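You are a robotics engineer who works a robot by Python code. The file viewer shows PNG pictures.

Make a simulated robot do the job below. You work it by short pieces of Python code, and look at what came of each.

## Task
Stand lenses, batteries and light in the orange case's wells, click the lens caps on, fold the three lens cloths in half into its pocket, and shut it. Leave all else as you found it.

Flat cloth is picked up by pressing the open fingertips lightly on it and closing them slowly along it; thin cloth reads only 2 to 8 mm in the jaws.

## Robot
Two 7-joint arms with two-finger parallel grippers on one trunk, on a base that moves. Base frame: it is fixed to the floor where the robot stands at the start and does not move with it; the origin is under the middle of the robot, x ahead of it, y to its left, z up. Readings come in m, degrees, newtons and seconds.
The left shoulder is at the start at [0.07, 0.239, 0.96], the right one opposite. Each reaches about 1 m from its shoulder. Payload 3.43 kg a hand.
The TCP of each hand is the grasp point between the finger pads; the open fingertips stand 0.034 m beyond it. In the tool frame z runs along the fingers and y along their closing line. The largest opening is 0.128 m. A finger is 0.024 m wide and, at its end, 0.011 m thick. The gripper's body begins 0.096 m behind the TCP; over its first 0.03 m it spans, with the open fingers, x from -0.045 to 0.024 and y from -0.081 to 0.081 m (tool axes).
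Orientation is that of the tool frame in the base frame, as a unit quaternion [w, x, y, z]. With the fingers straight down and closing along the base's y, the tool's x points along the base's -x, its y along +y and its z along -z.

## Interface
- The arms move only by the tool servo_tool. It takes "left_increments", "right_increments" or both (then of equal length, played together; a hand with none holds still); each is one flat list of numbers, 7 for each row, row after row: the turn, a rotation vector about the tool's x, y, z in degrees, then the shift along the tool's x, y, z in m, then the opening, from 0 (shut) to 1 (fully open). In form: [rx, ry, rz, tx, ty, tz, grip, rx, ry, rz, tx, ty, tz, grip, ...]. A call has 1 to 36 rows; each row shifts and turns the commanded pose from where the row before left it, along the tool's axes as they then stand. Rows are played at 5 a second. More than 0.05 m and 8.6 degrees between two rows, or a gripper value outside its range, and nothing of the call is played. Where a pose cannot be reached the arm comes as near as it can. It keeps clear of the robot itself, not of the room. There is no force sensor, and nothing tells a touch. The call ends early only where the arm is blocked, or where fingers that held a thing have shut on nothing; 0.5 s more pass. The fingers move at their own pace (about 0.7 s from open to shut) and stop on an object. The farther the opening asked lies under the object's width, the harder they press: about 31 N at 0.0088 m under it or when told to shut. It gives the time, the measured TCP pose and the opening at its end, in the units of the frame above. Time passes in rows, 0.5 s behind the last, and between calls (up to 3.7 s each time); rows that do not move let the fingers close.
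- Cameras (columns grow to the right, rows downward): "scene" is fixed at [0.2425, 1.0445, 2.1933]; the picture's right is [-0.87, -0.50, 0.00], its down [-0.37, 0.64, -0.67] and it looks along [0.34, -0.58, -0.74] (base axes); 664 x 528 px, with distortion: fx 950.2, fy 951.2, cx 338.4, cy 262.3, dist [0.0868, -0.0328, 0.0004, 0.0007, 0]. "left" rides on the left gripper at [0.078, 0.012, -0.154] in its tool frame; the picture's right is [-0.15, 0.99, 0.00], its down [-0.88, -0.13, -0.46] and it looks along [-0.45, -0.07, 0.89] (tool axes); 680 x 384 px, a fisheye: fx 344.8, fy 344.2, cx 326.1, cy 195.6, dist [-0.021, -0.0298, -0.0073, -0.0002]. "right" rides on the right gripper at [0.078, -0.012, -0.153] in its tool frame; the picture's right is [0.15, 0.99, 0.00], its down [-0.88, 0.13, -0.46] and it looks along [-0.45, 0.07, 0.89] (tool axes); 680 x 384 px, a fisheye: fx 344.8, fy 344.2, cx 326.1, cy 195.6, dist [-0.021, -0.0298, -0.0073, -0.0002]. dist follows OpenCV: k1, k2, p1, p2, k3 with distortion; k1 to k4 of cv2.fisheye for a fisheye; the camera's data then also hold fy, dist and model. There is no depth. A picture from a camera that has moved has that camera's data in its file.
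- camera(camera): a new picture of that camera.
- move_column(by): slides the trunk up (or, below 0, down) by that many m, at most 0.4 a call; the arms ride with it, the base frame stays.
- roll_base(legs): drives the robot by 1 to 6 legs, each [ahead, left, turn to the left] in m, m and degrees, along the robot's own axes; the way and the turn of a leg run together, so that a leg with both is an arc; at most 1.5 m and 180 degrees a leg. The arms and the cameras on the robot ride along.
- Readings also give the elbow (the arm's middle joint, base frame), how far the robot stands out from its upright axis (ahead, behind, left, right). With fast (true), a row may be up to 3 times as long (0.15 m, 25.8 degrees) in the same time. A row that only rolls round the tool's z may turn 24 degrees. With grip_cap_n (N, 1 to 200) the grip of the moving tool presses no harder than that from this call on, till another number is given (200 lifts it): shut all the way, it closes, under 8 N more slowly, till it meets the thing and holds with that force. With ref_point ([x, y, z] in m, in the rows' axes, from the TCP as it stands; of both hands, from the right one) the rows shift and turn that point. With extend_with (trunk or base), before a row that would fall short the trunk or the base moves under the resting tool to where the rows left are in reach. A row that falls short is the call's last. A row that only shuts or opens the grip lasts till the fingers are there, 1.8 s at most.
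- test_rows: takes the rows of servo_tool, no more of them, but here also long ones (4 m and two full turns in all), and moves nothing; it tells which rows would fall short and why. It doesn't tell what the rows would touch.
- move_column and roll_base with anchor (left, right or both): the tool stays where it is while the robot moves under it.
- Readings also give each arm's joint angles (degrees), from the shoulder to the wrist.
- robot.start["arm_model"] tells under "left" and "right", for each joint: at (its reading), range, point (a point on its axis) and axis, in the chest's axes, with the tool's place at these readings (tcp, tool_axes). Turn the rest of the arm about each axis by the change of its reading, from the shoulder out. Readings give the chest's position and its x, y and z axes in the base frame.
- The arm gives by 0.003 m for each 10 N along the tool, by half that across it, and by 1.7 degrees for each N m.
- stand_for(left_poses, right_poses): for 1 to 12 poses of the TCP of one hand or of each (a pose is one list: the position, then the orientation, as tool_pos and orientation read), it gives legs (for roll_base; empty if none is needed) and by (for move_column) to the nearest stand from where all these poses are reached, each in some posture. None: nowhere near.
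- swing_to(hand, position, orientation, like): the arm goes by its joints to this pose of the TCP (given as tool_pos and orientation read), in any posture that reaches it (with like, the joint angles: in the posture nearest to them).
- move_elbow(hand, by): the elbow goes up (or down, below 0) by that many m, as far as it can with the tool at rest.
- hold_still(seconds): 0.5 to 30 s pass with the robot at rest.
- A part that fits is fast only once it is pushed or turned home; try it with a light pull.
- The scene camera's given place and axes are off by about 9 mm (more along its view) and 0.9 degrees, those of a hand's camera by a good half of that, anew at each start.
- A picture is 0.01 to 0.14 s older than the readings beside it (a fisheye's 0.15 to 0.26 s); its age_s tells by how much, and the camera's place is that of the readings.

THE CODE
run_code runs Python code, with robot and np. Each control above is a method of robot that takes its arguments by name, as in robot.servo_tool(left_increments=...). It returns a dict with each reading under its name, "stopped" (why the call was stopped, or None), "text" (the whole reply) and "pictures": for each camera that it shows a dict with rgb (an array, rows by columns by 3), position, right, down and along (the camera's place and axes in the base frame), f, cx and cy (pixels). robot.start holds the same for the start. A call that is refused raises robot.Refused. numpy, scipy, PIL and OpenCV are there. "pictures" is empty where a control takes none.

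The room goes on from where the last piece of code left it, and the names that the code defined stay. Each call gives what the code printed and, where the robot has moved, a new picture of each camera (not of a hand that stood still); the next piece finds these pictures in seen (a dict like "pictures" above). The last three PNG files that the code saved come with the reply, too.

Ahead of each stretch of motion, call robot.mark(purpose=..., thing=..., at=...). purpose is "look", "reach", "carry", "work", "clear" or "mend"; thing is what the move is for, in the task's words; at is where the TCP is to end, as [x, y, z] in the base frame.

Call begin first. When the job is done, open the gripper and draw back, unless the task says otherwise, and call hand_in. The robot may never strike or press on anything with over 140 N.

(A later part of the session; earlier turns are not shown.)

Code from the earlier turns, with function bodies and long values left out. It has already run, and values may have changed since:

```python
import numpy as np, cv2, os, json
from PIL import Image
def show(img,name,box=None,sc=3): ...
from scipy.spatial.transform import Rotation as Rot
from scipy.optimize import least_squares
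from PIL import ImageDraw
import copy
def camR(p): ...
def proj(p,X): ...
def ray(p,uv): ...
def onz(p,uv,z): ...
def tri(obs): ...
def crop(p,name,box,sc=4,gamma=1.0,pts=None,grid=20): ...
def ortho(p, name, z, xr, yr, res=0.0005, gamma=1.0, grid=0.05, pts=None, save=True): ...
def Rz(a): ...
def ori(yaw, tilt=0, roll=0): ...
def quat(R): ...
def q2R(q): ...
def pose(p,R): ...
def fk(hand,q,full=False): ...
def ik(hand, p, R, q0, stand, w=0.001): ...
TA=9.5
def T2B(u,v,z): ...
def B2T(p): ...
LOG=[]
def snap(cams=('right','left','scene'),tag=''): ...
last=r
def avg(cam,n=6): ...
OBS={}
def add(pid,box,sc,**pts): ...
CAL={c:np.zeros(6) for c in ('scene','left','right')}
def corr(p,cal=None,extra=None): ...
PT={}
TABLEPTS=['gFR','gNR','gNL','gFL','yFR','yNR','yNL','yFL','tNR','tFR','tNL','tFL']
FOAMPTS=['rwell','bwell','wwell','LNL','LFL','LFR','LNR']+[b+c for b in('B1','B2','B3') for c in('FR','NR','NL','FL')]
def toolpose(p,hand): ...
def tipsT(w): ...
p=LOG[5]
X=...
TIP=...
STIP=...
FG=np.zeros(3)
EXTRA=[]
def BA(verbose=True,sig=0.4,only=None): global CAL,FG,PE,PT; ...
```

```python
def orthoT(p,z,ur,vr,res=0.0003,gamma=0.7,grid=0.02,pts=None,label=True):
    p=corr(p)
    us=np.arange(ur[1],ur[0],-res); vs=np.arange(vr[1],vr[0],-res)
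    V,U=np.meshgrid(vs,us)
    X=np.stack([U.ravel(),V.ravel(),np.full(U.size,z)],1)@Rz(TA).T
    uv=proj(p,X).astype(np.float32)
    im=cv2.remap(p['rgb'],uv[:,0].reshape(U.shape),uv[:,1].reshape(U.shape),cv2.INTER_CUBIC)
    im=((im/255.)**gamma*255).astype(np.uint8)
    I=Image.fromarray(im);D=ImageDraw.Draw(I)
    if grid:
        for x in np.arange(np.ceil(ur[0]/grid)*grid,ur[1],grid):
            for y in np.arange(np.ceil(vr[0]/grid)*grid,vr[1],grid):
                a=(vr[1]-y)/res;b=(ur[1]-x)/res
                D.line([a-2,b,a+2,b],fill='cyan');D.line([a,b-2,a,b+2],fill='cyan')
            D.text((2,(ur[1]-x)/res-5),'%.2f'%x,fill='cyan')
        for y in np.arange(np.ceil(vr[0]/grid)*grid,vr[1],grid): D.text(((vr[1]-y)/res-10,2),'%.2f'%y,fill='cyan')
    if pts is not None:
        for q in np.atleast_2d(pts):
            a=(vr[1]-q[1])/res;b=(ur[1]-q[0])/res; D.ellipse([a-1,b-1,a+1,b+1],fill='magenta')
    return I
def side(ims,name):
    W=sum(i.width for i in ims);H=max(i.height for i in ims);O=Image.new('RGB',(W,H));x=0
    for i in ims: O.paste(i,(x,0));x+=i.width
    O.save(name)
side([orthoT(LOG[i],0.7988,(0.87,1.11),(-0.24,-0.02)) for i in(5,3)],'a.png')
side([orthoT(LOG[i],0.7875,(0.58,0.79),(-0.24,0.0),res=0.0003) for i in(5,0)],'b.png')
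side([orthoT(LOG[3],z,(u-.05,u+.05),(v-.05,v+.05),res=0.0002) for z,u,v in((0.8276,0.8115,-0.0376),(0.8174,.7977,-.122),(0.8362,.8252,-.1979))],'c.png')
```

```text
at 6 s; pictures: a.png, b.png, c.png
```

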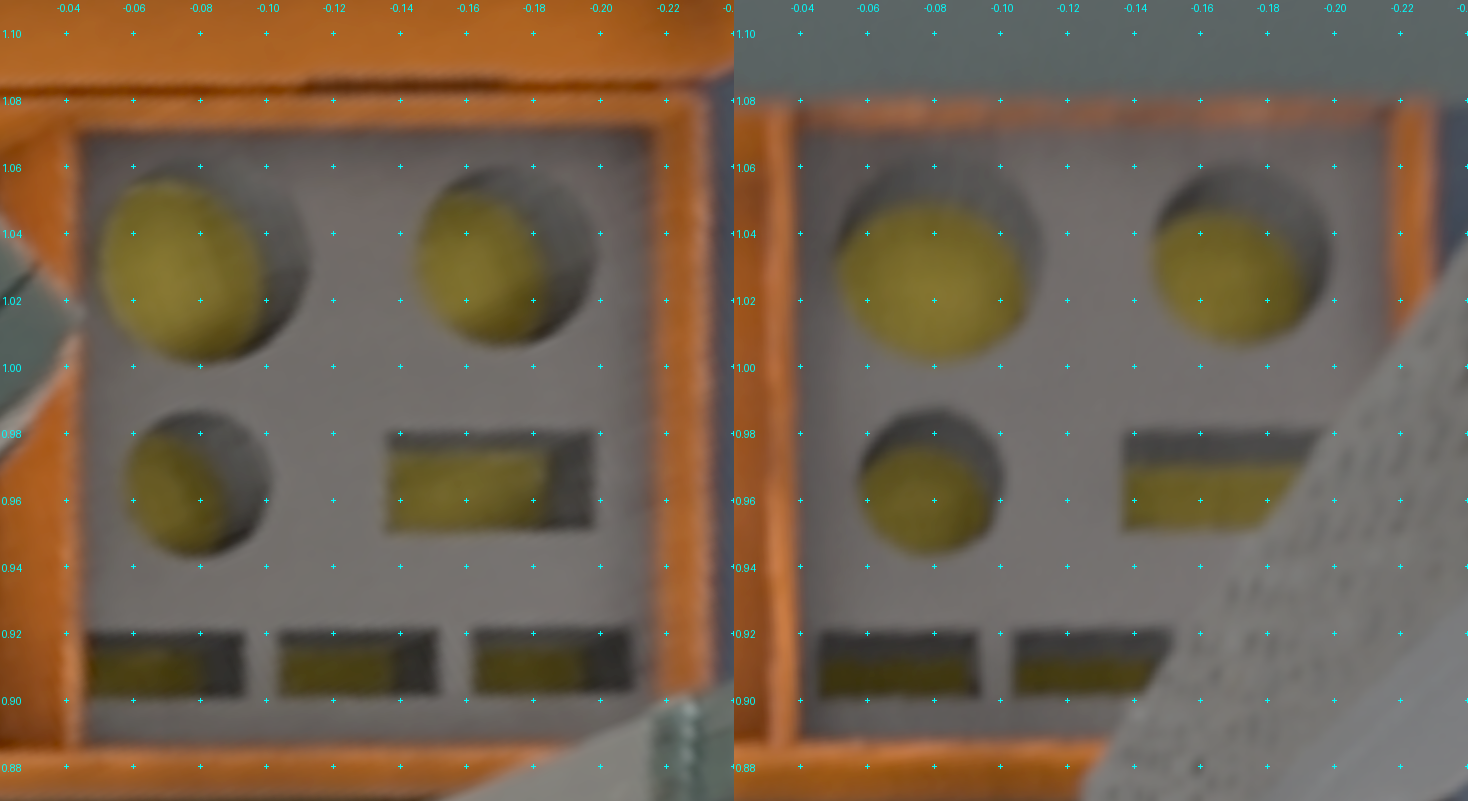

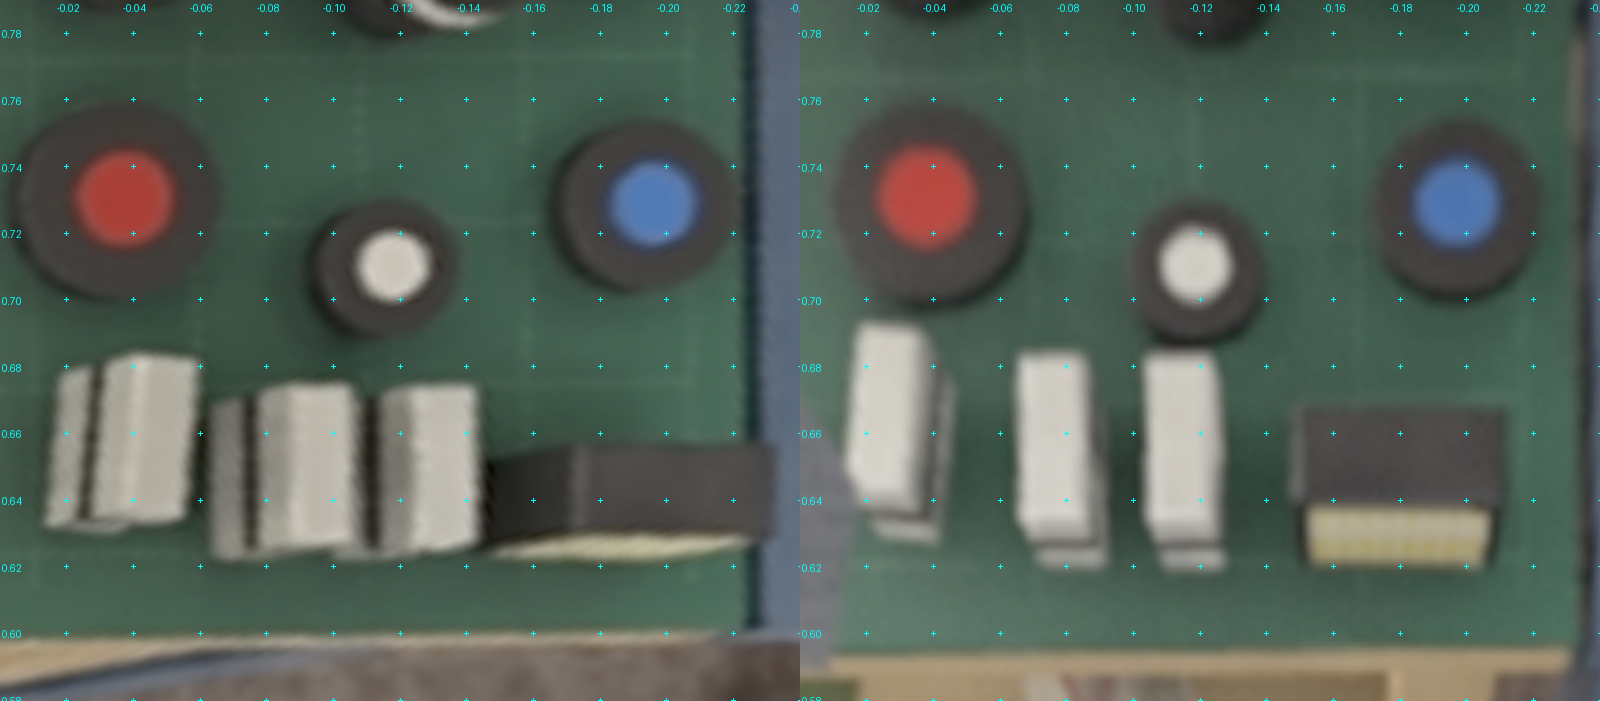

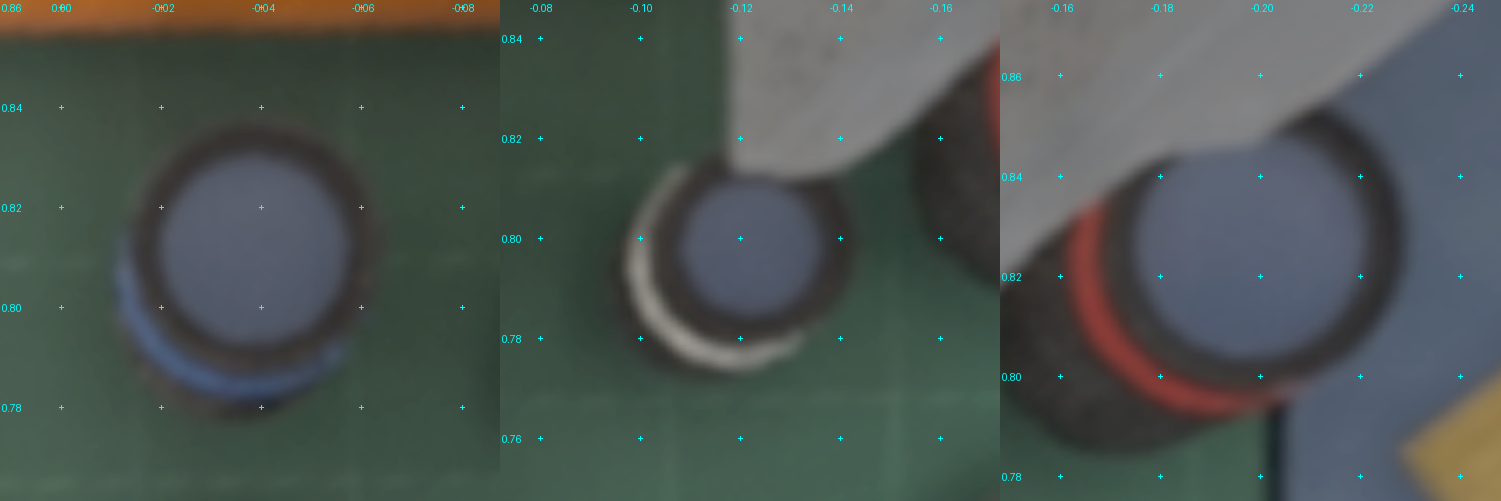

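```python
KEYS=('right_tool_pos','right_orientation','left_tool_pos','left_orientation','right_width','left_width')
ST={k:last[k] for k in KEYS}
CMD={h:[np.array(ST[h+'_tool_pos']),q2R(ST[h+'_orientation']),1.0] for h in('left','right')}
def O(yaw=0,tilt=0,roll=0): return ori(TA+yaw,tilt,roll)
def W(w): return float(np.clip(w/0.128,0,1))
def slerp(Ra,Rb,t): return Ra@Rot.from_rotvec(t*Rot.from_matrix(Ra.T@Rb).as_rotvec()).as_matrix()
def dense(start,wps,blend=0.03):
    # wps: (pos base, R or None, grip or None, speed m/row or None)
    P=[start[0]];Rs=[start[1]];G=[start[2]];V=[]
    for w in wps:
        w=list(w)+[None]*(4-len(w))
        P.append(np.array(w[0],float) if w[0] is not None else P[-1]);Rs.append(w[1] if w[1] is not None else Rs[-1]);G.append(w[2] if w[2] is not None else G[-1]);V.append(w[3] or 0.042)
    n=len(P)-1; Ls=[np.linalg.norm(P[i+1]-P[i]) for i in range(n)]
    A=[np.degrees(Rot.from_matrix(Rs[i].T@Rs[i+1]).magnitude()) for i in range(n)]
    def at(sv):
        i=min(int(sv),n-1);t=sv-i
        return P[i]+(P[i+1]-P[i])*t
    out=[]
    for sv in np.linspace(0,n,n*200+1):
        i=min(int(sv),n-1);t=sv-i; p=at(sv)
        k=int(round(sv))
        if 0<k<n and Ls[k-1]>1e-6 and Ls[k]>1e-6:
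            b=min(blend,Ls[k-1]*.5,Ls[k]*.5); d=(sv-k)*(Ls[k-1] if sv<k else Ls[k])
            if abs(d)<b:
                a0=at(k-b/Ls[k-1]);a1=at(k+b/Ls[k]);x=(d+b)/(2*b)
                p=(1-x)**2*a0+2*x*(1-x)*P[k]+x*x*a1
        out.append((p,i,t))
    dur=[max(Ls[i]/V[i],A[i]/7.5,0.3) for i in range(n)]
    return out,Rs,G,dur
def plan(hand,wps,blend=0.03,N=None,start=None):
    out,Rs,G,dur=dense(start or CMD[hand],wps,blend)
    T=np.array([sum(dur[:i])+t*dur[i] for _,i,t in out]); tot=T[-1]
    N=N or int(np.ceil(tot+1.5))
    e=min(1.5,N/2); ts=np.arange(1,N+1.)
    sv=np.where(ts<e,ts**2/(2*e),np.where(ts>N-e,(N-e)-(N-ts)**2/(2*e),ts-e/2))/(N-e)*tot
    res=[]
    for x in sv:
        j=np.interp(x,T,np.arange(len(T))); j0=min(int(j),len(T)-2); fr=j-j0
        p=out[j0][0]*(1-fr)+out[j0+1][0]*fr; s_=j/200; i=min(int(s_),len(dur)-1); t=s_-i
        res.append((p,slerp(Rs[i],Rs[i+1],t),G[i]+(G[i+1]-G[i])*t))
    return res
def torows(start,seq):
    rows=[];p,R=start[0],start[1]
    for q,Q,g in seq:
        rows.append(list(np.degrees(Rot.from_matrix(R.T@Q).as_rotvec()))+list(R.T@(q-p))+[float(np.clip(g,0,1))]); p,R=q,Q
    return rows
def report(r,hands):
    for h in hands:
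        p=np.array(r[h+'_tool_pos']);R=q2R(r[h+'_orientation'])
        print(h,'T',B2T(p).round(4),'err mm',(B2T(p-CMD[h][0])*1000).round(1),'deg',np.degrees(B2T(Rot.from_matrix(R@CMD[h][1].T).as_rotvec())).round(2),'w',r[h+'_width'],'q',r[h+'_joint angles'])
    print('clock',r['clock'],'stopped',r['stopped'])
def play(seqs,test=False,quiet=False,**kw):
    global last
    n=len(next(iter(seqs.values())))
    for a in range(0,n,36):
        args={h+'_increments':[float(x) for row in torows(CMD[h] if (a==0 or not test) else sq[a-1],sq[a:a+36]) for x in row] for h,sq in seqs.items()}
        if test:
            print(robot.test_rows(**args)['text']); return
        r=robot.servo_tool(**args,**kw); last=r
        for k in KEYS:
            if k in r: ST[k]=r[k]
        for h,sq in seqs.items(): CMD[h]=list(sq[min(a+36,n)-1])
        if r['stopped']:
            print(r['text']); report(r,seqs)
            for h in seqs: CMD[h][0]=np.array(r[h+'_tool_pos']);CMD[h][1]=q2R(r[h+'_orientation'])
            raise RuntimeError('stopped: '+str(r['stopped']))
    if not quiet: report(r,seqs)
    return r
def go(hand,wps,blend=0.03,N=None,**kw): return play({hand:plan(hand,wps,blend,N)},**kw)
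def grip(hand,g,**kw): return play({hand:[(CMD[hand][0],CMD[hand][1],g)]},**kw)
def snap(cams=('right',),tag='',n=4):
    out={}
    for c in cams:
        ims=[robot.camera(camera=c)['pictures'][c] for i in range(n)]
        p=copy.deepcopy(ims[-1]); p['rgb']=np.round(np.mean([i['rgb'].astype(float) for i in ims],0)).astype(np.uint8)
        p['cam']=c;p['tag']=tag;p.update(ST);p['id']=len(LOG);LOG.append(p);out[c]=p
        print('pic',p['id'],c)
    return out
def mark(pur,thing,p): robot.mark(purpose=pur,thing=thing,at=[round(float(x),4) for x in p])
tgt=T2B(0.8115,-0.0376,0.915)
wp=[(tgt,O(),W(0.072))]
go('right',wp,test=True)
mark('reach','blue lens',T2B(0.8115,-0.0376,0.842))
r=go('right',wp); print(r['text'])
P=snap(('right',),'hover blue')
p=P['right']; crop(p,'a.png',(120,0,520,300),3,gamma=0.7,pts=proj(corr(p),[PT[n] for n in PT]))
```

```text
every row is in reach
right T [ 0.8111 -0.0376  0.9168] err mm [-0.4  0.   1.8] deg [-0.02 -0.23  0.02] w 0.072 q [106.2, 29.3, -120.1, 108.3, -82.9, 64.9, -106.2]
clock 8.8 stopped None
clock: 8.8
left_tool_pos: [0.6988, 0.5332, 1.0988]
left_orientation: [-0.001, -0.084, 0.996, 0.0]
left_width: 0.128
left_joint angles: [139.1, 46.3, -136.6, 112.3, -62.4, 73.0, -131.7]
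left_elbow: [0.421, 0.713, 1.421]
right_tool_pos: [0.8062, 0.0968, 0.9168]
right_orientation: [0.002, -0.083, 0.997, 0.0]
right_width: 0.072
right_joint angles: [106.2, 29.3, -120.1, 108.3, -82.9, 64.9, -106.2]
right_elbow: [0.733, -0.206, 1.293]
right joints allow a turn about the tool's z of: [290.0, -60.0]
trunk travel left (down, up): [-0.68, 0.26]
robot x, y, heading: [0.2207, 0.1372, 9.7]
stands out: [0.62, 0.3, 0.62, 0.5]
chest position: [0.2263, 0.1396, 1.2004]
chest axes: [[0.9861, 0.1663, -0.004], [-0.1664, 0.9861, -0.0006], [0.0039, 0.0013, 1.0]]
pic 6 right
at 9 s; pictures: scene, right, a.png
```

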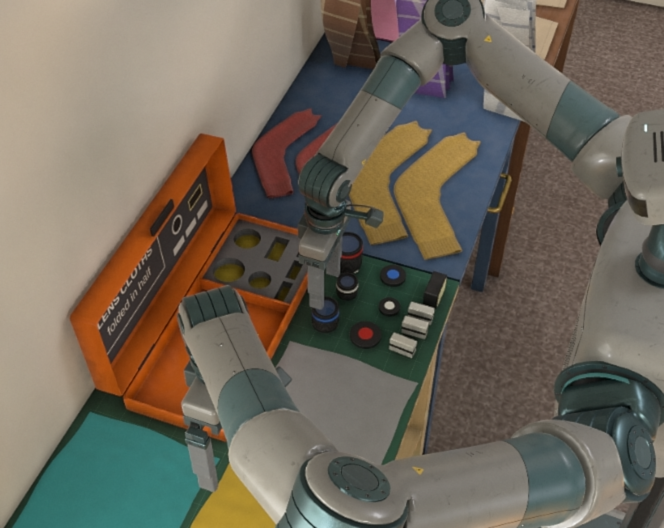

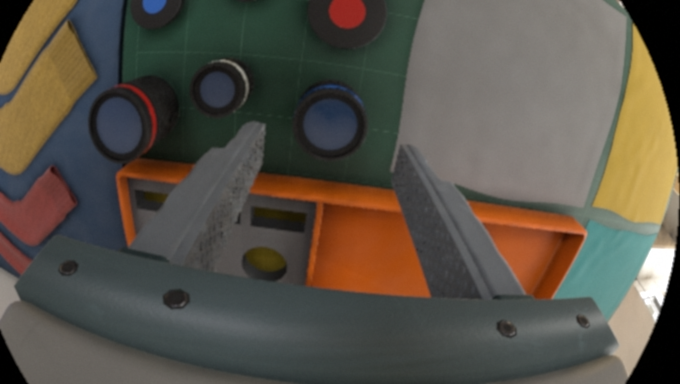

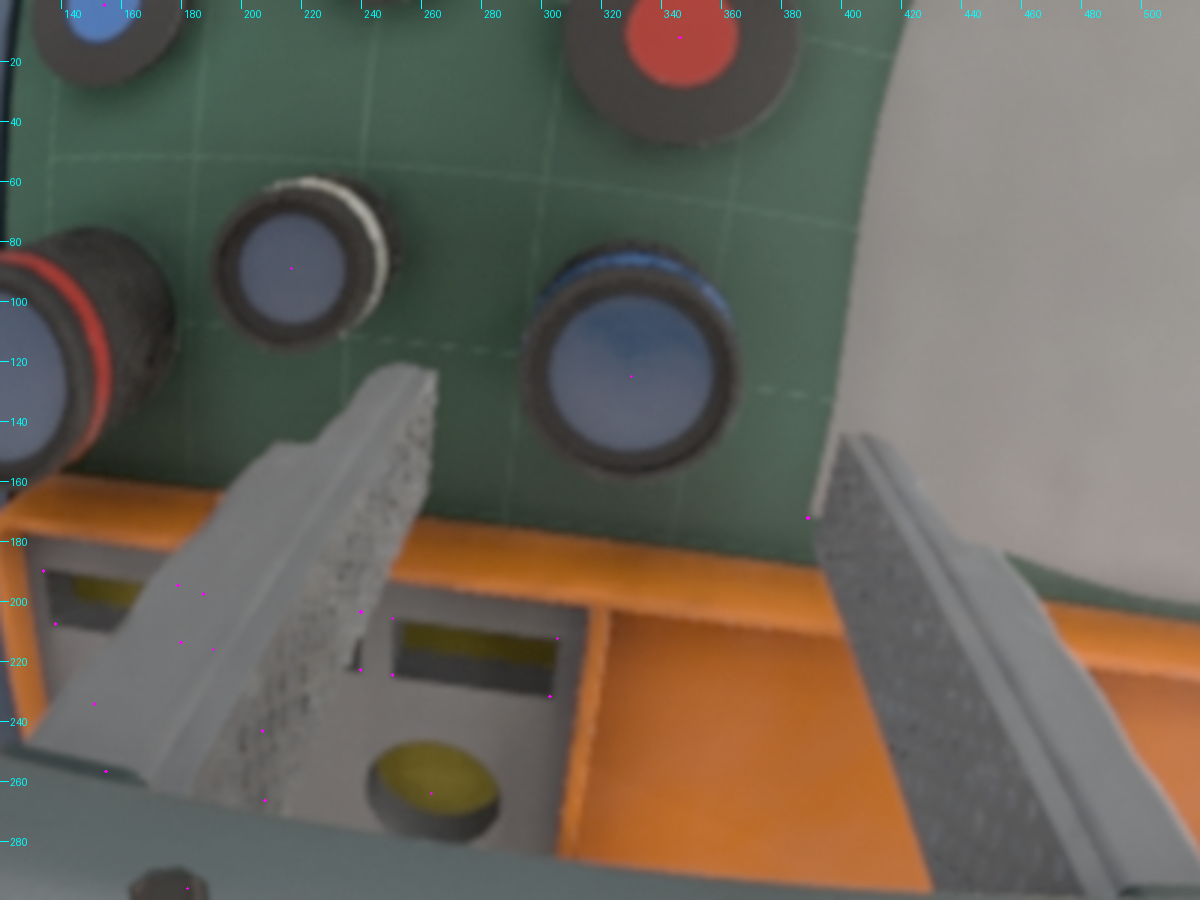

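```python
from scipy.ndimage import map_coordinates, gaussian_filter1d
def fitcircle(p,c,r,win=0.003,arc=(0,360),sign=0,chan=None,fixr=False,n=90,cor=True):
    pc=corr(p) if cor else p; c=np.array(c,float); img=p['rgb'].astype(float)
    for it in range(2):
        an=np.radians(np.linspace(arc[0],arc[1],n,endpoint=False))+np.radians(TA); rr=np.arange(-win,win+1e-9,0.0001)+r
        X=c+np.stack([np.cos(an)[:,None]*rr,np.sin(an)[:,None]*rr,np.zeros((n,len(rr)))],2)
        uv=proj(pc,X.reshape(-1,3))
        pr=np.stack([map_coordinates(img[...,k],[uv[:,1],uv[:,0]],order=3,mode='nearest') for k in range(3)],1).reshape(n,len(rr),3)
        g=gaussian_filter1d(pr,4,axis=1,order=1,mode='nearest')
        m=np.linalg.norm(g,axis=2) if chan is None else g@np.array(chan,float)
        j=m.argmax(1); ok=(j>0)&(j<len(rr)-1)&(m.max(1)>0.2*np.median(m.max(1)))
        E=X[np.arange(n),j][ok]
        f=lambda x:(np.linalg.norm(E[:,:2]-x[:2],axis=1)-(r if fixr else x[2]))*1000
        o=least_squares(f,[c[0],c[1],r],loss='cauchy',f_scale=0.3,x_scale=1e-3)
        c[:2]=o.x[:2]; r=r if fixr else o.x[2]
    return c,r,float(np.median(np.abs(o.fun))),E
def pc_(name,res): print(name,'T',B2T(res[0]).round(4),'dia',round(res[1]*2,4),'mad',round(res[2],2),len(res[3]))
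for n,r0 in(('bgl',.019),('wgl',.014),('rgl',.0235)):
    for i in(3,4,5,6):
        res=fitcircle(LOG[i],PT[n],r0,chan=(-1,-1,-2)); pc_(n+str(i),res)
        if (n,i) not in(('rgl',3),('wgl',3)) or 1: OBS[(i,n)]=proj(corr(LOG[i]),res[0])[0]
for n,r0 in(('rdot',.0145),('wdot',.0105),('bdot',.0128)):
    for i in(0,3,4,5):
        res=fitcircle(LOG[i],PT[n],r0); pc_(n+str(i),res); OBS[(i,n)]=proj(corr(LOG[i]),res[0])[0]
for n,r0 in(('bgl',.025),('wgl',.02),('rgl',.03)): pc_(n+' outer',fitcircle(LOG[6],PT[n],r0,arc=(-120,30),fixr=False,win=.002))
add(6,(120,0),3,div=(600,607),B3NL=(558,639),B3FL=(550,696),B3NR=(394,618),B3FR=(394,675),B1NR=(45,571),B1FR=(56,625))
add(3,(120,0),4,div=(630,695));add(4,(0,0),4,div=(385,832));add(5,(190,200),5,div=(500,520))
BA(only=['div','bgl','wgl','rgl','rwell','bwell','wwell','gFR','rdot','wdot','bdot'])
```

```text
bgl3 T [ 0.8115 -0.0382  0.8276] dia 0.0369 mad 0.1 90
bgl4 T [ 0.8126 -0.0383  0.8276] dia 0.0367 mad 0.25 90
bgl5 T [ 0.8115 -0.0378  0.8276] dia 0.0367 mad 0.13 90
bgl6 T [ 0.8111 -0.0377  0.8276] dia 0.037 mad 0.09 90
wgl3 T [ 0.7984 -0.1221  0.8174] dia 0.0269 mad 0.19 90
wgl4 T [ 0.7999 -0.1224  0.8174] dia 0.0263 mad 0.19 90
wgl5 T [ 0.7985 -0.1214  0.8174] dia 0.0268 mad 0.2 90
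wgl6 T [ 0.7979 -0.1221  0.8174] dia 0.027 mad 0.0 90
rgl3 T [ 0.8266 -0.1979  0.8362] dia 0.0455 mad 0.11 78
rgl4 T [ 0.8276 -0.2017  0.8362] dia 0.046 mad 0.29 90
rgl5 T [ 0.8263 -0.198   0.8362] dia 0.0446 mad 0.3 90
rgl6 T [ 0.8262 -0.1989  0.8362] dia 0.0459 mad 0.09 90
rdot0 T [ 0.731  -0.0378  0.7875] dia 0.0284 mad 0.19 90
rdot3 T [ 0.7304 -0.0377  0.7875] dia 0.028 mad 0.09 90
rdot4 T [ 0.7314 -0.0383  0.7875] dia 0.0278 mad 0.19 90
rdot5 T [ 0.7305 -0.0374  0.7875] dia 0.0276 mad 0.11 90
wdot0 T [ 0.7104 -0.1186  0.7877] dia 0.0206 mad 0.12 90
wdot3 T [ 0.7099 -0.1183  0.7877] dia 0.0202 mad 0.1 90
wdot4 T [ 0.7111 -0.1191  0.7877] dia 0.0196 mad 0.15 90
wdot5 T [ 0.7103 -0.1178  0.7877] dia 0.0196 mad 0.12 90
bdot0 T [ 0.729  -0.197   0.7875] dia 0.0243 mad 0.11 90
bdot3 T [ 0.7286 -0.1969  0.7875] dia 0.0244 mad 0.1 90
bdot4 T [ 0.7299 -0.1979  0.7875] dia 0.0236 mad 0.25 90
bdot5 T [ 0.729  -0.1959  0.7875] dia 0.0242 mad 0.1 90
bgl outer T [ 0.8122 -0.0375  0.8276] dia 0.047 mad 0.15 90
wgl outer T [ 0.7988 -0.1234  0.8174] dia 0.0365 mad 0.11 90
rgl outer T [ 0.8261 -0.1997  0.8362] dia 0.0616 mad 0.09 90
scene [  0.7   8.1 -18. ] [-0.02  0.36 -0.35]
left [-0.  -4.9  3.9] [-0.09 -0.98 -0.09]
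right [-1.7  6.  19.2] [-0.41 -0.35 -0.33]
sd right [0.6 0.8 1.7] [0.17 0.15 0.11] FG [-0.5  0.  -0.2] tip [[-0.2, -0.4], [-0.2, 0.8], [0.6, -0.3], [-0.4, -0.0], [0.2, 0.3], [0.4, -0.1], [-0.4, 0.5], [0.2, -0.8], [0.9, -0.1], [0.5, 0.4], [-0.7, 0.7]]
0 right rms 0.09 [] [ 0.3 -0.  -0.2] [-0.    0.04 -0.04]
1 left rms 0.26 [] [-0.5 -0.  -1. ] [ 0.02  0.   -0.12]
2 scene rms 0.44 [('tNR', [0.1, 1.2])]  
3 right rms 0.16 [] [ 0.2 -0.1  0. ] [-0.01 -0.01  0.04]
4 left rms 0.32 [('rwell', [-0.3, 1.4])] [-0.1 -0.1  0. ] [-0.01 -0.04  0.07]
5 scene rms 0.24 [('div', [-0.3, 1.2])]  
6 right rms 0.13 [] [-0.   0.1  0.4] [-0.   -0.   -0.01]
bdot [ 0.751  -0.0732  0.7885] T [ 0.7286 -0.1961] [1.1 1.  2. ]
bgl [0.8064 0.0966 0.828 ] T [ 0.8113 -0.0378] [0.9 0.6 1.9]
bwell [1.046  0.0014 0.7995] T [ 1.0319 -0.1713] [1.6 1.2 2.1]
div [0.8766 0.1112 0.8073] T [ 0.8829 -0.035 ] [1.3 0.8 2.7]
gFR [0.8436 0.1645 0.7793] T [0.8592 0.023 ] [1.  0.8 1.9]
rdot [0.7265 0.0837 0.7885] T [ 0.7304 -0.0373] [0.9 0.7 2. ]
rgl [ 0.846  -0.0568  0.8403] T [ 0.825  -0.1957] [1.4 1.6 2.8]
rwell [1.0291 0.0907 0.7995] T [ 1.0299 -0.0804] [1.5 1.  2.1]
wdot [0.7197 0.001  0.7885] T [ 0.71   -0.1178] [1.  0.8 2. ]
wgl [0.8074 0.0115 0.8176] T [ 0.7982 -0.1219] [1.  0.8 2.1]
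wwell [0.9639 0.0815 0.7996] T [ 0.9641 -0.0787] [1.3 1.  2.1]
at 9 s; pictures: none, as the robot has not moved
```

```python
g=T2B(0.8113,-0.0378,0.842)
sq=plan('right',[(g,O(),W(0.066),0.025)])
sq+=[(g,O(),W(0.066)),(g,O(),0.0)]
r=play({'right':sq},grip_cap_n=25)
P=snap(('right',),'grip blue'); pg=P['right']
res=fitcircle(pg,PT['bgl'],.0185,chan=(-1,-1,-2)); pc_('in grip',res)
assert 0.04<r['right_width']<0.056
mark('carry','blue lens',T2B(1.0319,-0.1713,0.848))
wp=[(T2B(0.8113,-0.0378,0.915),),(T2B(1.0319,-0.1713,0.915),),(T2B(1.0319,-0.1713,0.885),None,None,0.02)]
go('right',wp,test=True)
r=go('right',wp,blend=0.04)
P=snap(('right',),'over blue well');p=P['right']
crop(p,'a.png',(150,0,600,300),3,gamma=0.7,pts=proj(corr(p),[PT[n] for n in PT]))
crop(pg,'b.png',(200,60,460,300),4,gamma=0.7)
```

```text
right T [ 0.8104 -0.0377  0.8443] err mm [-0.9  0.1  2.3] deg [-0.1   0.12  0.02] w 0.0515 q [100.2, 27.4, -123.4, 105.9, -88.8, 60.1, -104.4]
clock 11.2 stopped None
pic 7 right
in grip T [ 0.8115 -0.0378  0.828 ] dia 0.0368 mad 0.08 90
every row is in reach
right T [ 1.0317 -0.172   0.8867] err mm [-0.2 -0.7  1.7] deg [-0.1   0.24  0.02] w 0.0515 q [93.2, 23.2, -114.5, 50.9, -72.7, 74.0, -155.3]
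clock 14.0 stopped None
pic 8 right
at 14 s; pictures: scene, right, a.png, b.png
```

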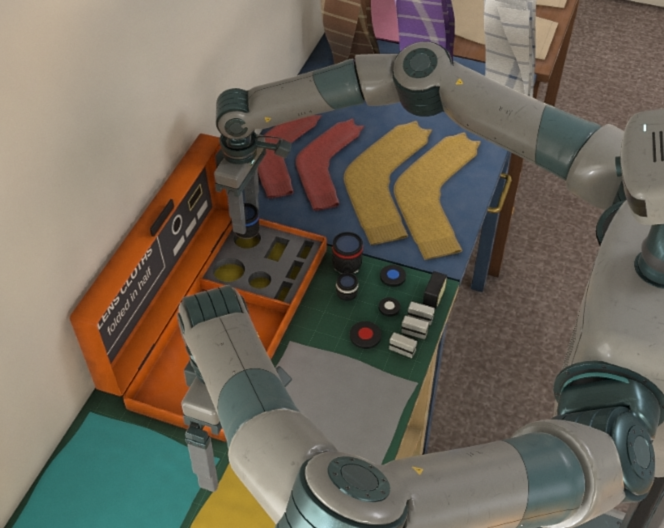

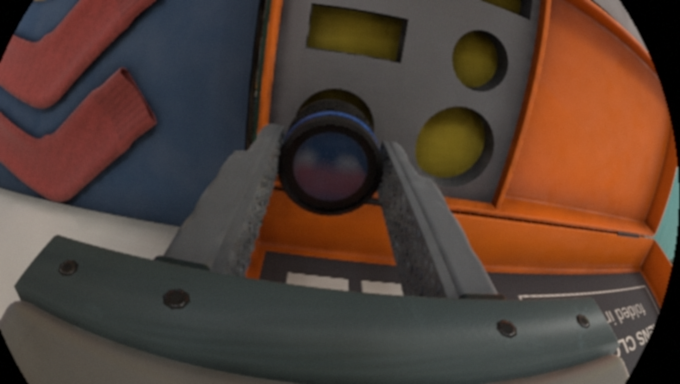

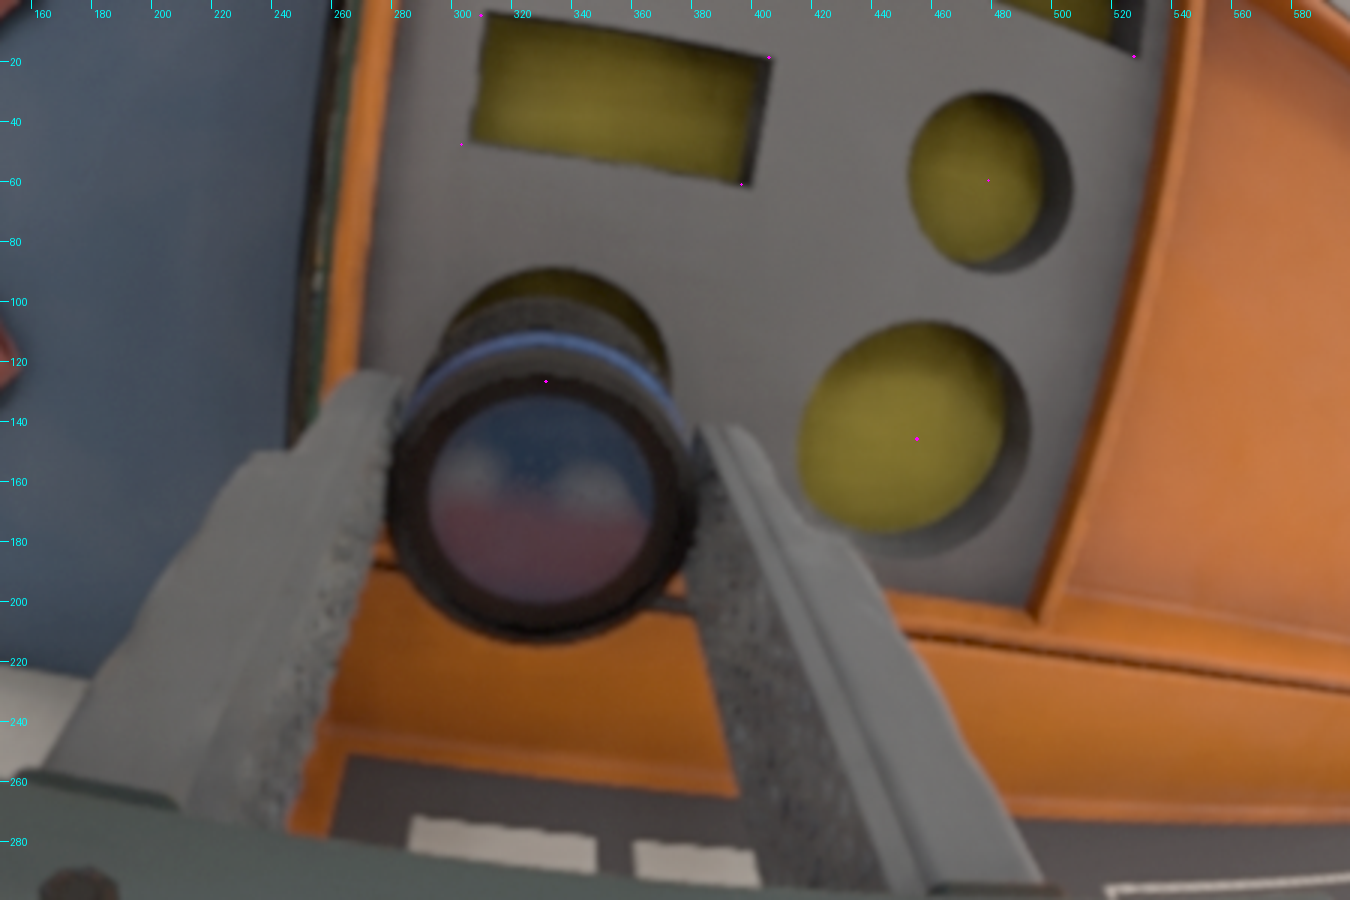

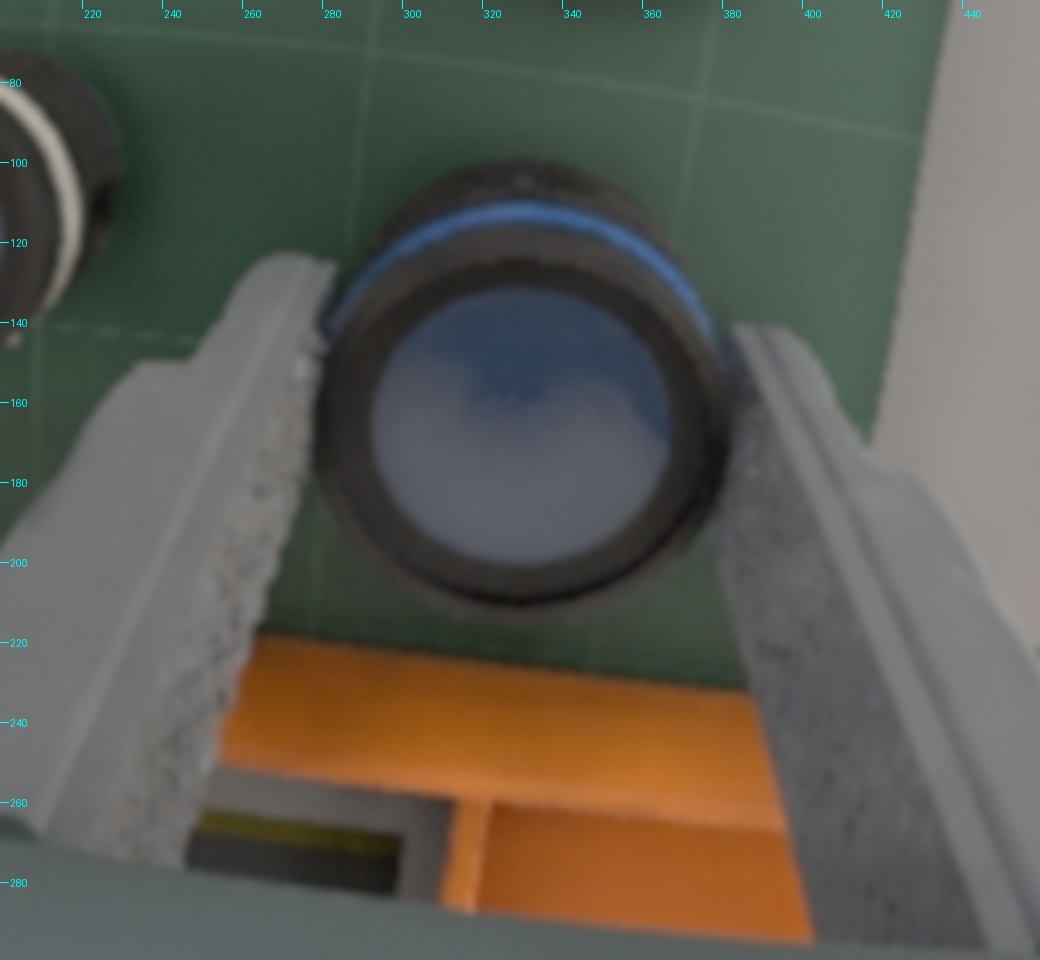

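```python
p=LOG[8]
for n,r0,arc in(('bwell',.0272,(125,235)),('rwell',.0315,(30,300)),('wwell',.0222,(0,360))):
    res=fitcircle(p,PT[n],r0,arc=arc,win=.0025,chan=(1,1,1)); pc_(n,res)
    if n=='bwell':
        res=fitcircle(p,PT[n],r0,arc=arc,win=.0025,chan=(1,1,1),fixr=True); pc_(n+' fixr',res)
for i in(5,3):
  for n,r0 in(('bwell',.0272),('rwell',.0315),('wwell',.0222)):
    res=fitcircle(LOG[i],PT[n],r0,win=.002,chan=(1,1,1.5)); pc_(n+str(i),res)
def carry_pt(pa,pb,X):
    a,b=corr(pa),corr(pb); return b['position']+camR(b)@camR(a).T@(np.array(X)-a['position'])
top=T2B(0.8115,-0.0378,0.828); bot=T2B(0.8115,-0.0378,0.778)
t8=carry_pt(LOG[7],p,top); print('top pred',B2T(t8).round(4),'bot',B2T(carry_pt(LOG[7],p,bot)).round(4))
pc_('glass now',fitcircle(p,t8,.0185,chan=(-1,-1,-1)))
for i in(6,7,8):
    t,R=toolpose(LOG[i],'right'); print(R.T@(LOG[i]['position']-t), np.degrees(Rot.from_matrix(R.T@camR(LOG[i])).as_rotvec()).round(2))
print('cmd',B2T(CMD['right'][0]))
```

```text
bwell T [ 1.032  -0.1697  0.7995] dia 0.054 mad 0.01 90
bwell fixr T [ 1.0322 -0.1697  0.7995] dia 0.0544 mad 0.01 90
rwell T [ 1.0314 -0.0794  0.7995] dia 0.0625 mad 0.08 90
wwell T [ 0.9643 -0.0772  0.7996] dia 0.0443 mad 0.09 90
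bwell5 T [ 1.0326 -0.1711  0.7995] dia 0.0546 mad 0.2 89
rwell5 T [ 1.0316 -0.0813  0.7995] dia 0.0626 mad 0.25 62
wwell5 T [ 0.9644 -0.0787  0.7996] dia 0.0444 mad 0.21 90
bwell3 T [ 1.0331 -0.1717  0.7995] dia 0.054 mad 0.26 90
rwell3 T [ 1.032  -0.0815  0.7995] dia 0.0626 mad 0.16 85
wwell3 T [ 0.9647 -0.0789  0.7996] dia 0.044 mad 0.21 90
top pred [ 1.0326 -0.1723  0.8705] bot [ 1.0326 -0.1723  0.8205]
glass now T [ 1.0326 -0.1723  0.8705] dia 0.0367 mad 0.09 90
[ 0.07784904 -0.01082541 -0.15390782] [-22.35 -19.25  79.91]
[ 0.07802076 -0.01067812 -0.15381274] [-22.36 -19.35  79.94]
[ 0.07837707 -0.01094851 -0.15375807] [-22.43 -19.39  79.91]
cmd [ 1.0319 -0.1713  0.885 ]
at 14 s; pictures: none, as the robot has not moved
```

```python
for z in(0.780,0.783,0.786):
    pc_('floor %.3f'%z,fitcircle(p,T2B(0.9643,-0.0772,z),.0222,arc=(30,110),win=.003,chan=(-1,-1,2),fixr=True))
    pc_('floor %.3f'%z,fitcircle(p,T2B(1.0314,-0.0794,z),.0313,arc=(0,110),win=.003,chan=(-1,-1,2),fixr=True))
c=B2T(CMD['right'][0])+[-0.0005,0.0025,0]
r=go('right',[(T2B(c[0],c[1],0.875),None,None,0.01),(T2B(c[0],c[1],0.8475),None,None,0.008)],blend=0.003)
P=snap(('right',),'blue in');p=P['right']
t9=carry_pt(LOG[7],p,top); print('top pred',B2T(t9).round(4)); pc_('glass now',fitcircle(p,t9,.0185,chan=(-1,-1,-1)))
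crop(p,'a.png',(200,0,520,260),4,gamma=0.6)
```

```text
floor 0.780 T [ 0.9646 -0.076   0.78  ] dia 0.0444 mad 0.17 90
floor 0.780 T [ 1.0321 -0.0783  0.78  ] dia 0.0626 mad 0.16 90
floor 0.783 T [ 0.9645 -0.0776  0.783 ] dia 0.0444 mad 0.2 90
floor 0.783 T [ 1.0311 -0.0799  0.783 ] dia 0.0626 mad 0.11 90
floor 0.786 T [ 0.9644 -0.0791  0.786 ] dia 0.0444 mad 0.18 90
floor 0.786 T [ 1.03   -0.0815  0.786 ] dia 0.0626 mad 0.16 90
right T [ 1.031  -0.1697  0.8496] err mm [-0.4 -0.9  2.1] deg [-0.1   0.12  0.02] w 0.0515 q [89.9, 22.3, -114.4, 49.2, -73.6, 71.6, -155.7]
clock 15.5 stopped None
pic 9 right
top pred [ 1.0321 -0.1698  0.8333]
glass now T [ 1.0321 -0.1698  0.8333] dia 0.0367 mad 0.09 90
at 16 s; pictures: scene, right, a.png
```

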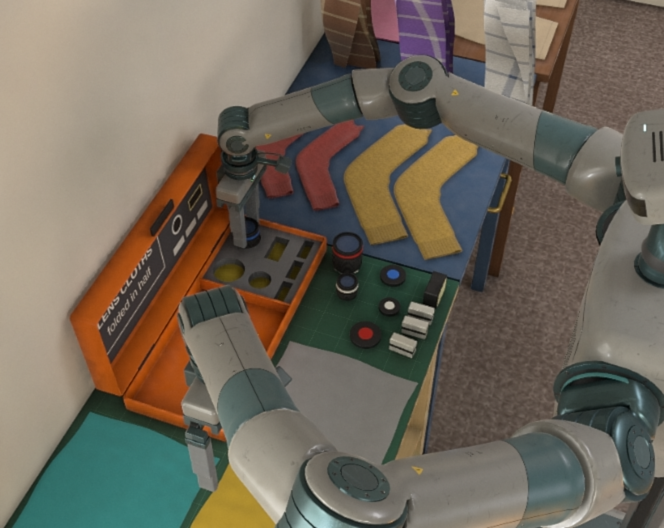

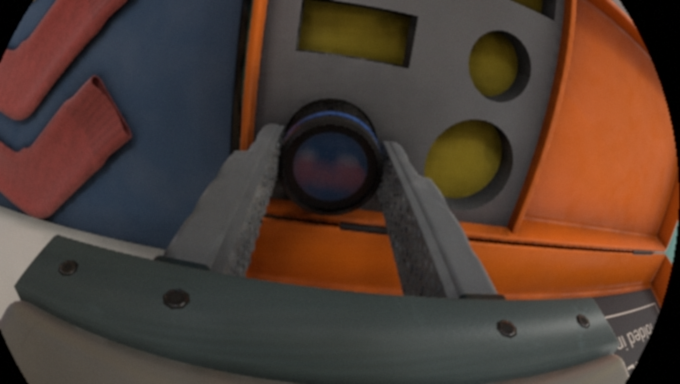

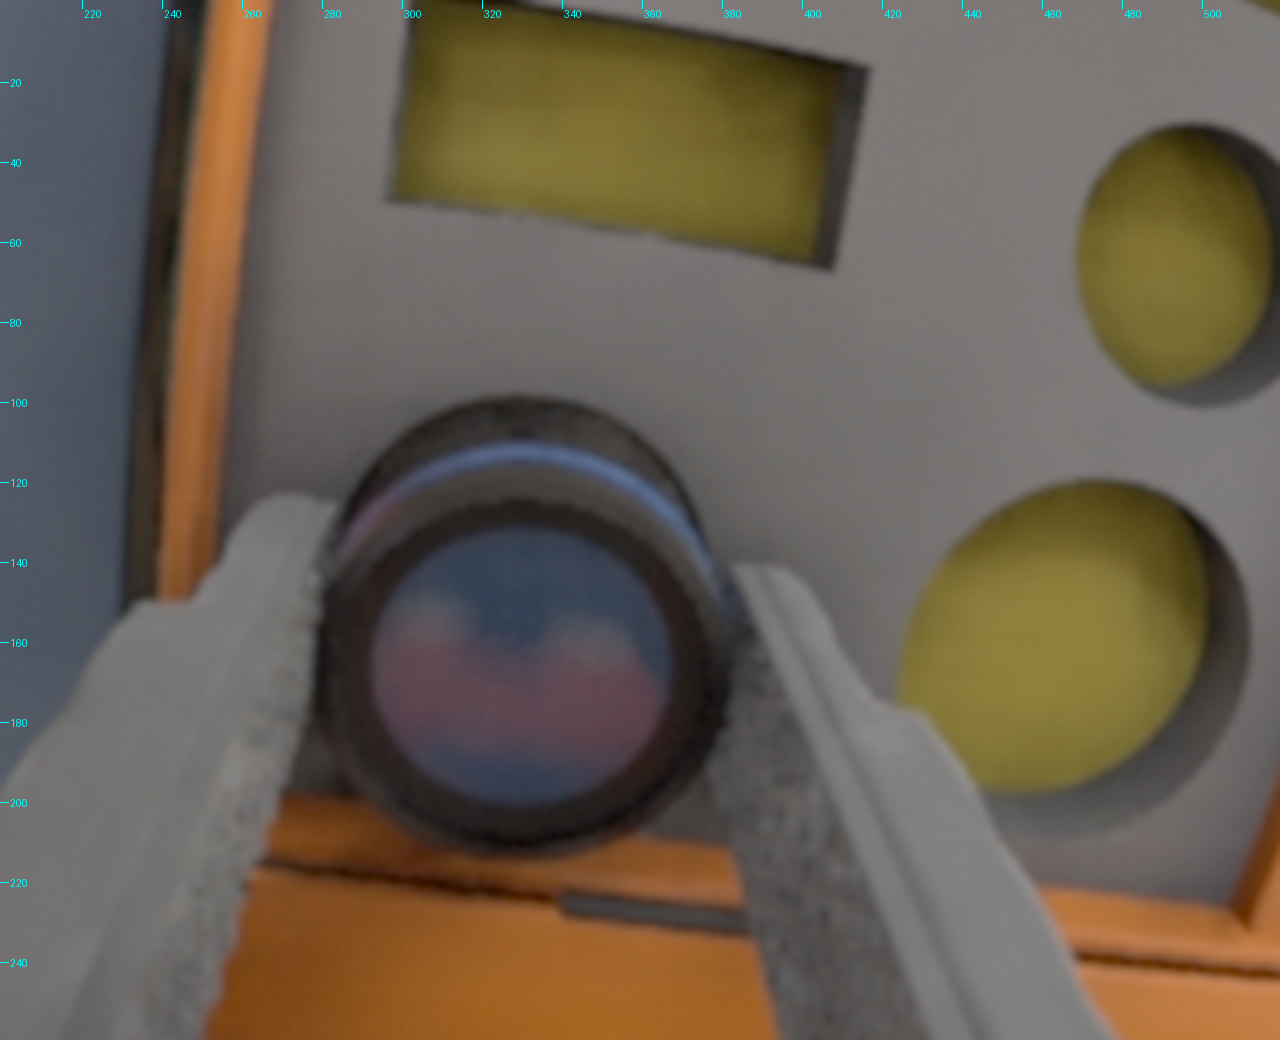

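```python
CMD['right'][0]=CMD['right'][0]+T2B(-0.0005,-0.0004,0.002)
c=B2T(CMD['right'][0])
mark('clear','blue lens',T2B(c[0],c[1],0.90))
q=T2B(c[0],c[1],0.848)
play({'right':[(q,O(),0.0),(q,O(),0.0),(q,O(),W(0.066))]})
P=snap(('right',),'blue released')
mark('reach','red lens',T2B(0.825,-0.1957,0.850))
r=go('right',[(T2B(c[0],c[1],0.915),),(T2B(0.825,-0.1957,0.925),None,W(0.078)),(T2B(0.825,-0.1957,0.895),None,None,0.025)],blend=0.035)
P=snap(('right','scene'),'hover red');p=P['right']
res=fitcircle(p,PT['rgl'],.0228,chan=(-1,-1,-2));pc_('rgl',res);OBS[(p['id'],'rgl')]=proj(corr(p),res[0])[0]
res=fitcircle(p,PT['wgl'],.0135,chan=(-1,-1,-2));pc_('wgl',res);OBS[(p['id'],'wgl')]=proj(corr(p),res[0])[0]
crop(p,'a.png',(200,0,560,300),3,gamma=0.7,pts=proj(corr(p),[PT[n] for n in PT]))
crop(P['scene'],'b.png',(190,190,400,340),6,gamma=0.7)
```

```text
right T [ 1.0304 -0.1697  0.848 ] err mm [-0.5 -0.5  0. ] deg [ 0.1  -0.24  0.02] w 0.0655 q [89.9, 22.6, -114.4, 49.9, -73.9, 70.9, -155.3]
clock 16.4 stopped None
pic 10 right
right T [ 0.8246 -0.197   0.8944] err mm [-0.4 -1.3 -0.6] deg [ 0.35  0.09 -0.1 ] w 0.0775 q [105.6, 46.9, -123.5, 106.2, -85.3, 65.8, -124.6]
clock 19.1 stopped None
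pic 11 right
pic 12 scene
rgl T [ 0.8251 -0.1952  0.8403] dia 0.0447 mad 0.1 90
wgl T [ 0.7983 -0.1211  0.8176] dia 0.0267 mad 0.08 90
at 19 s; pictures: scene, right, a.png, b.png
```

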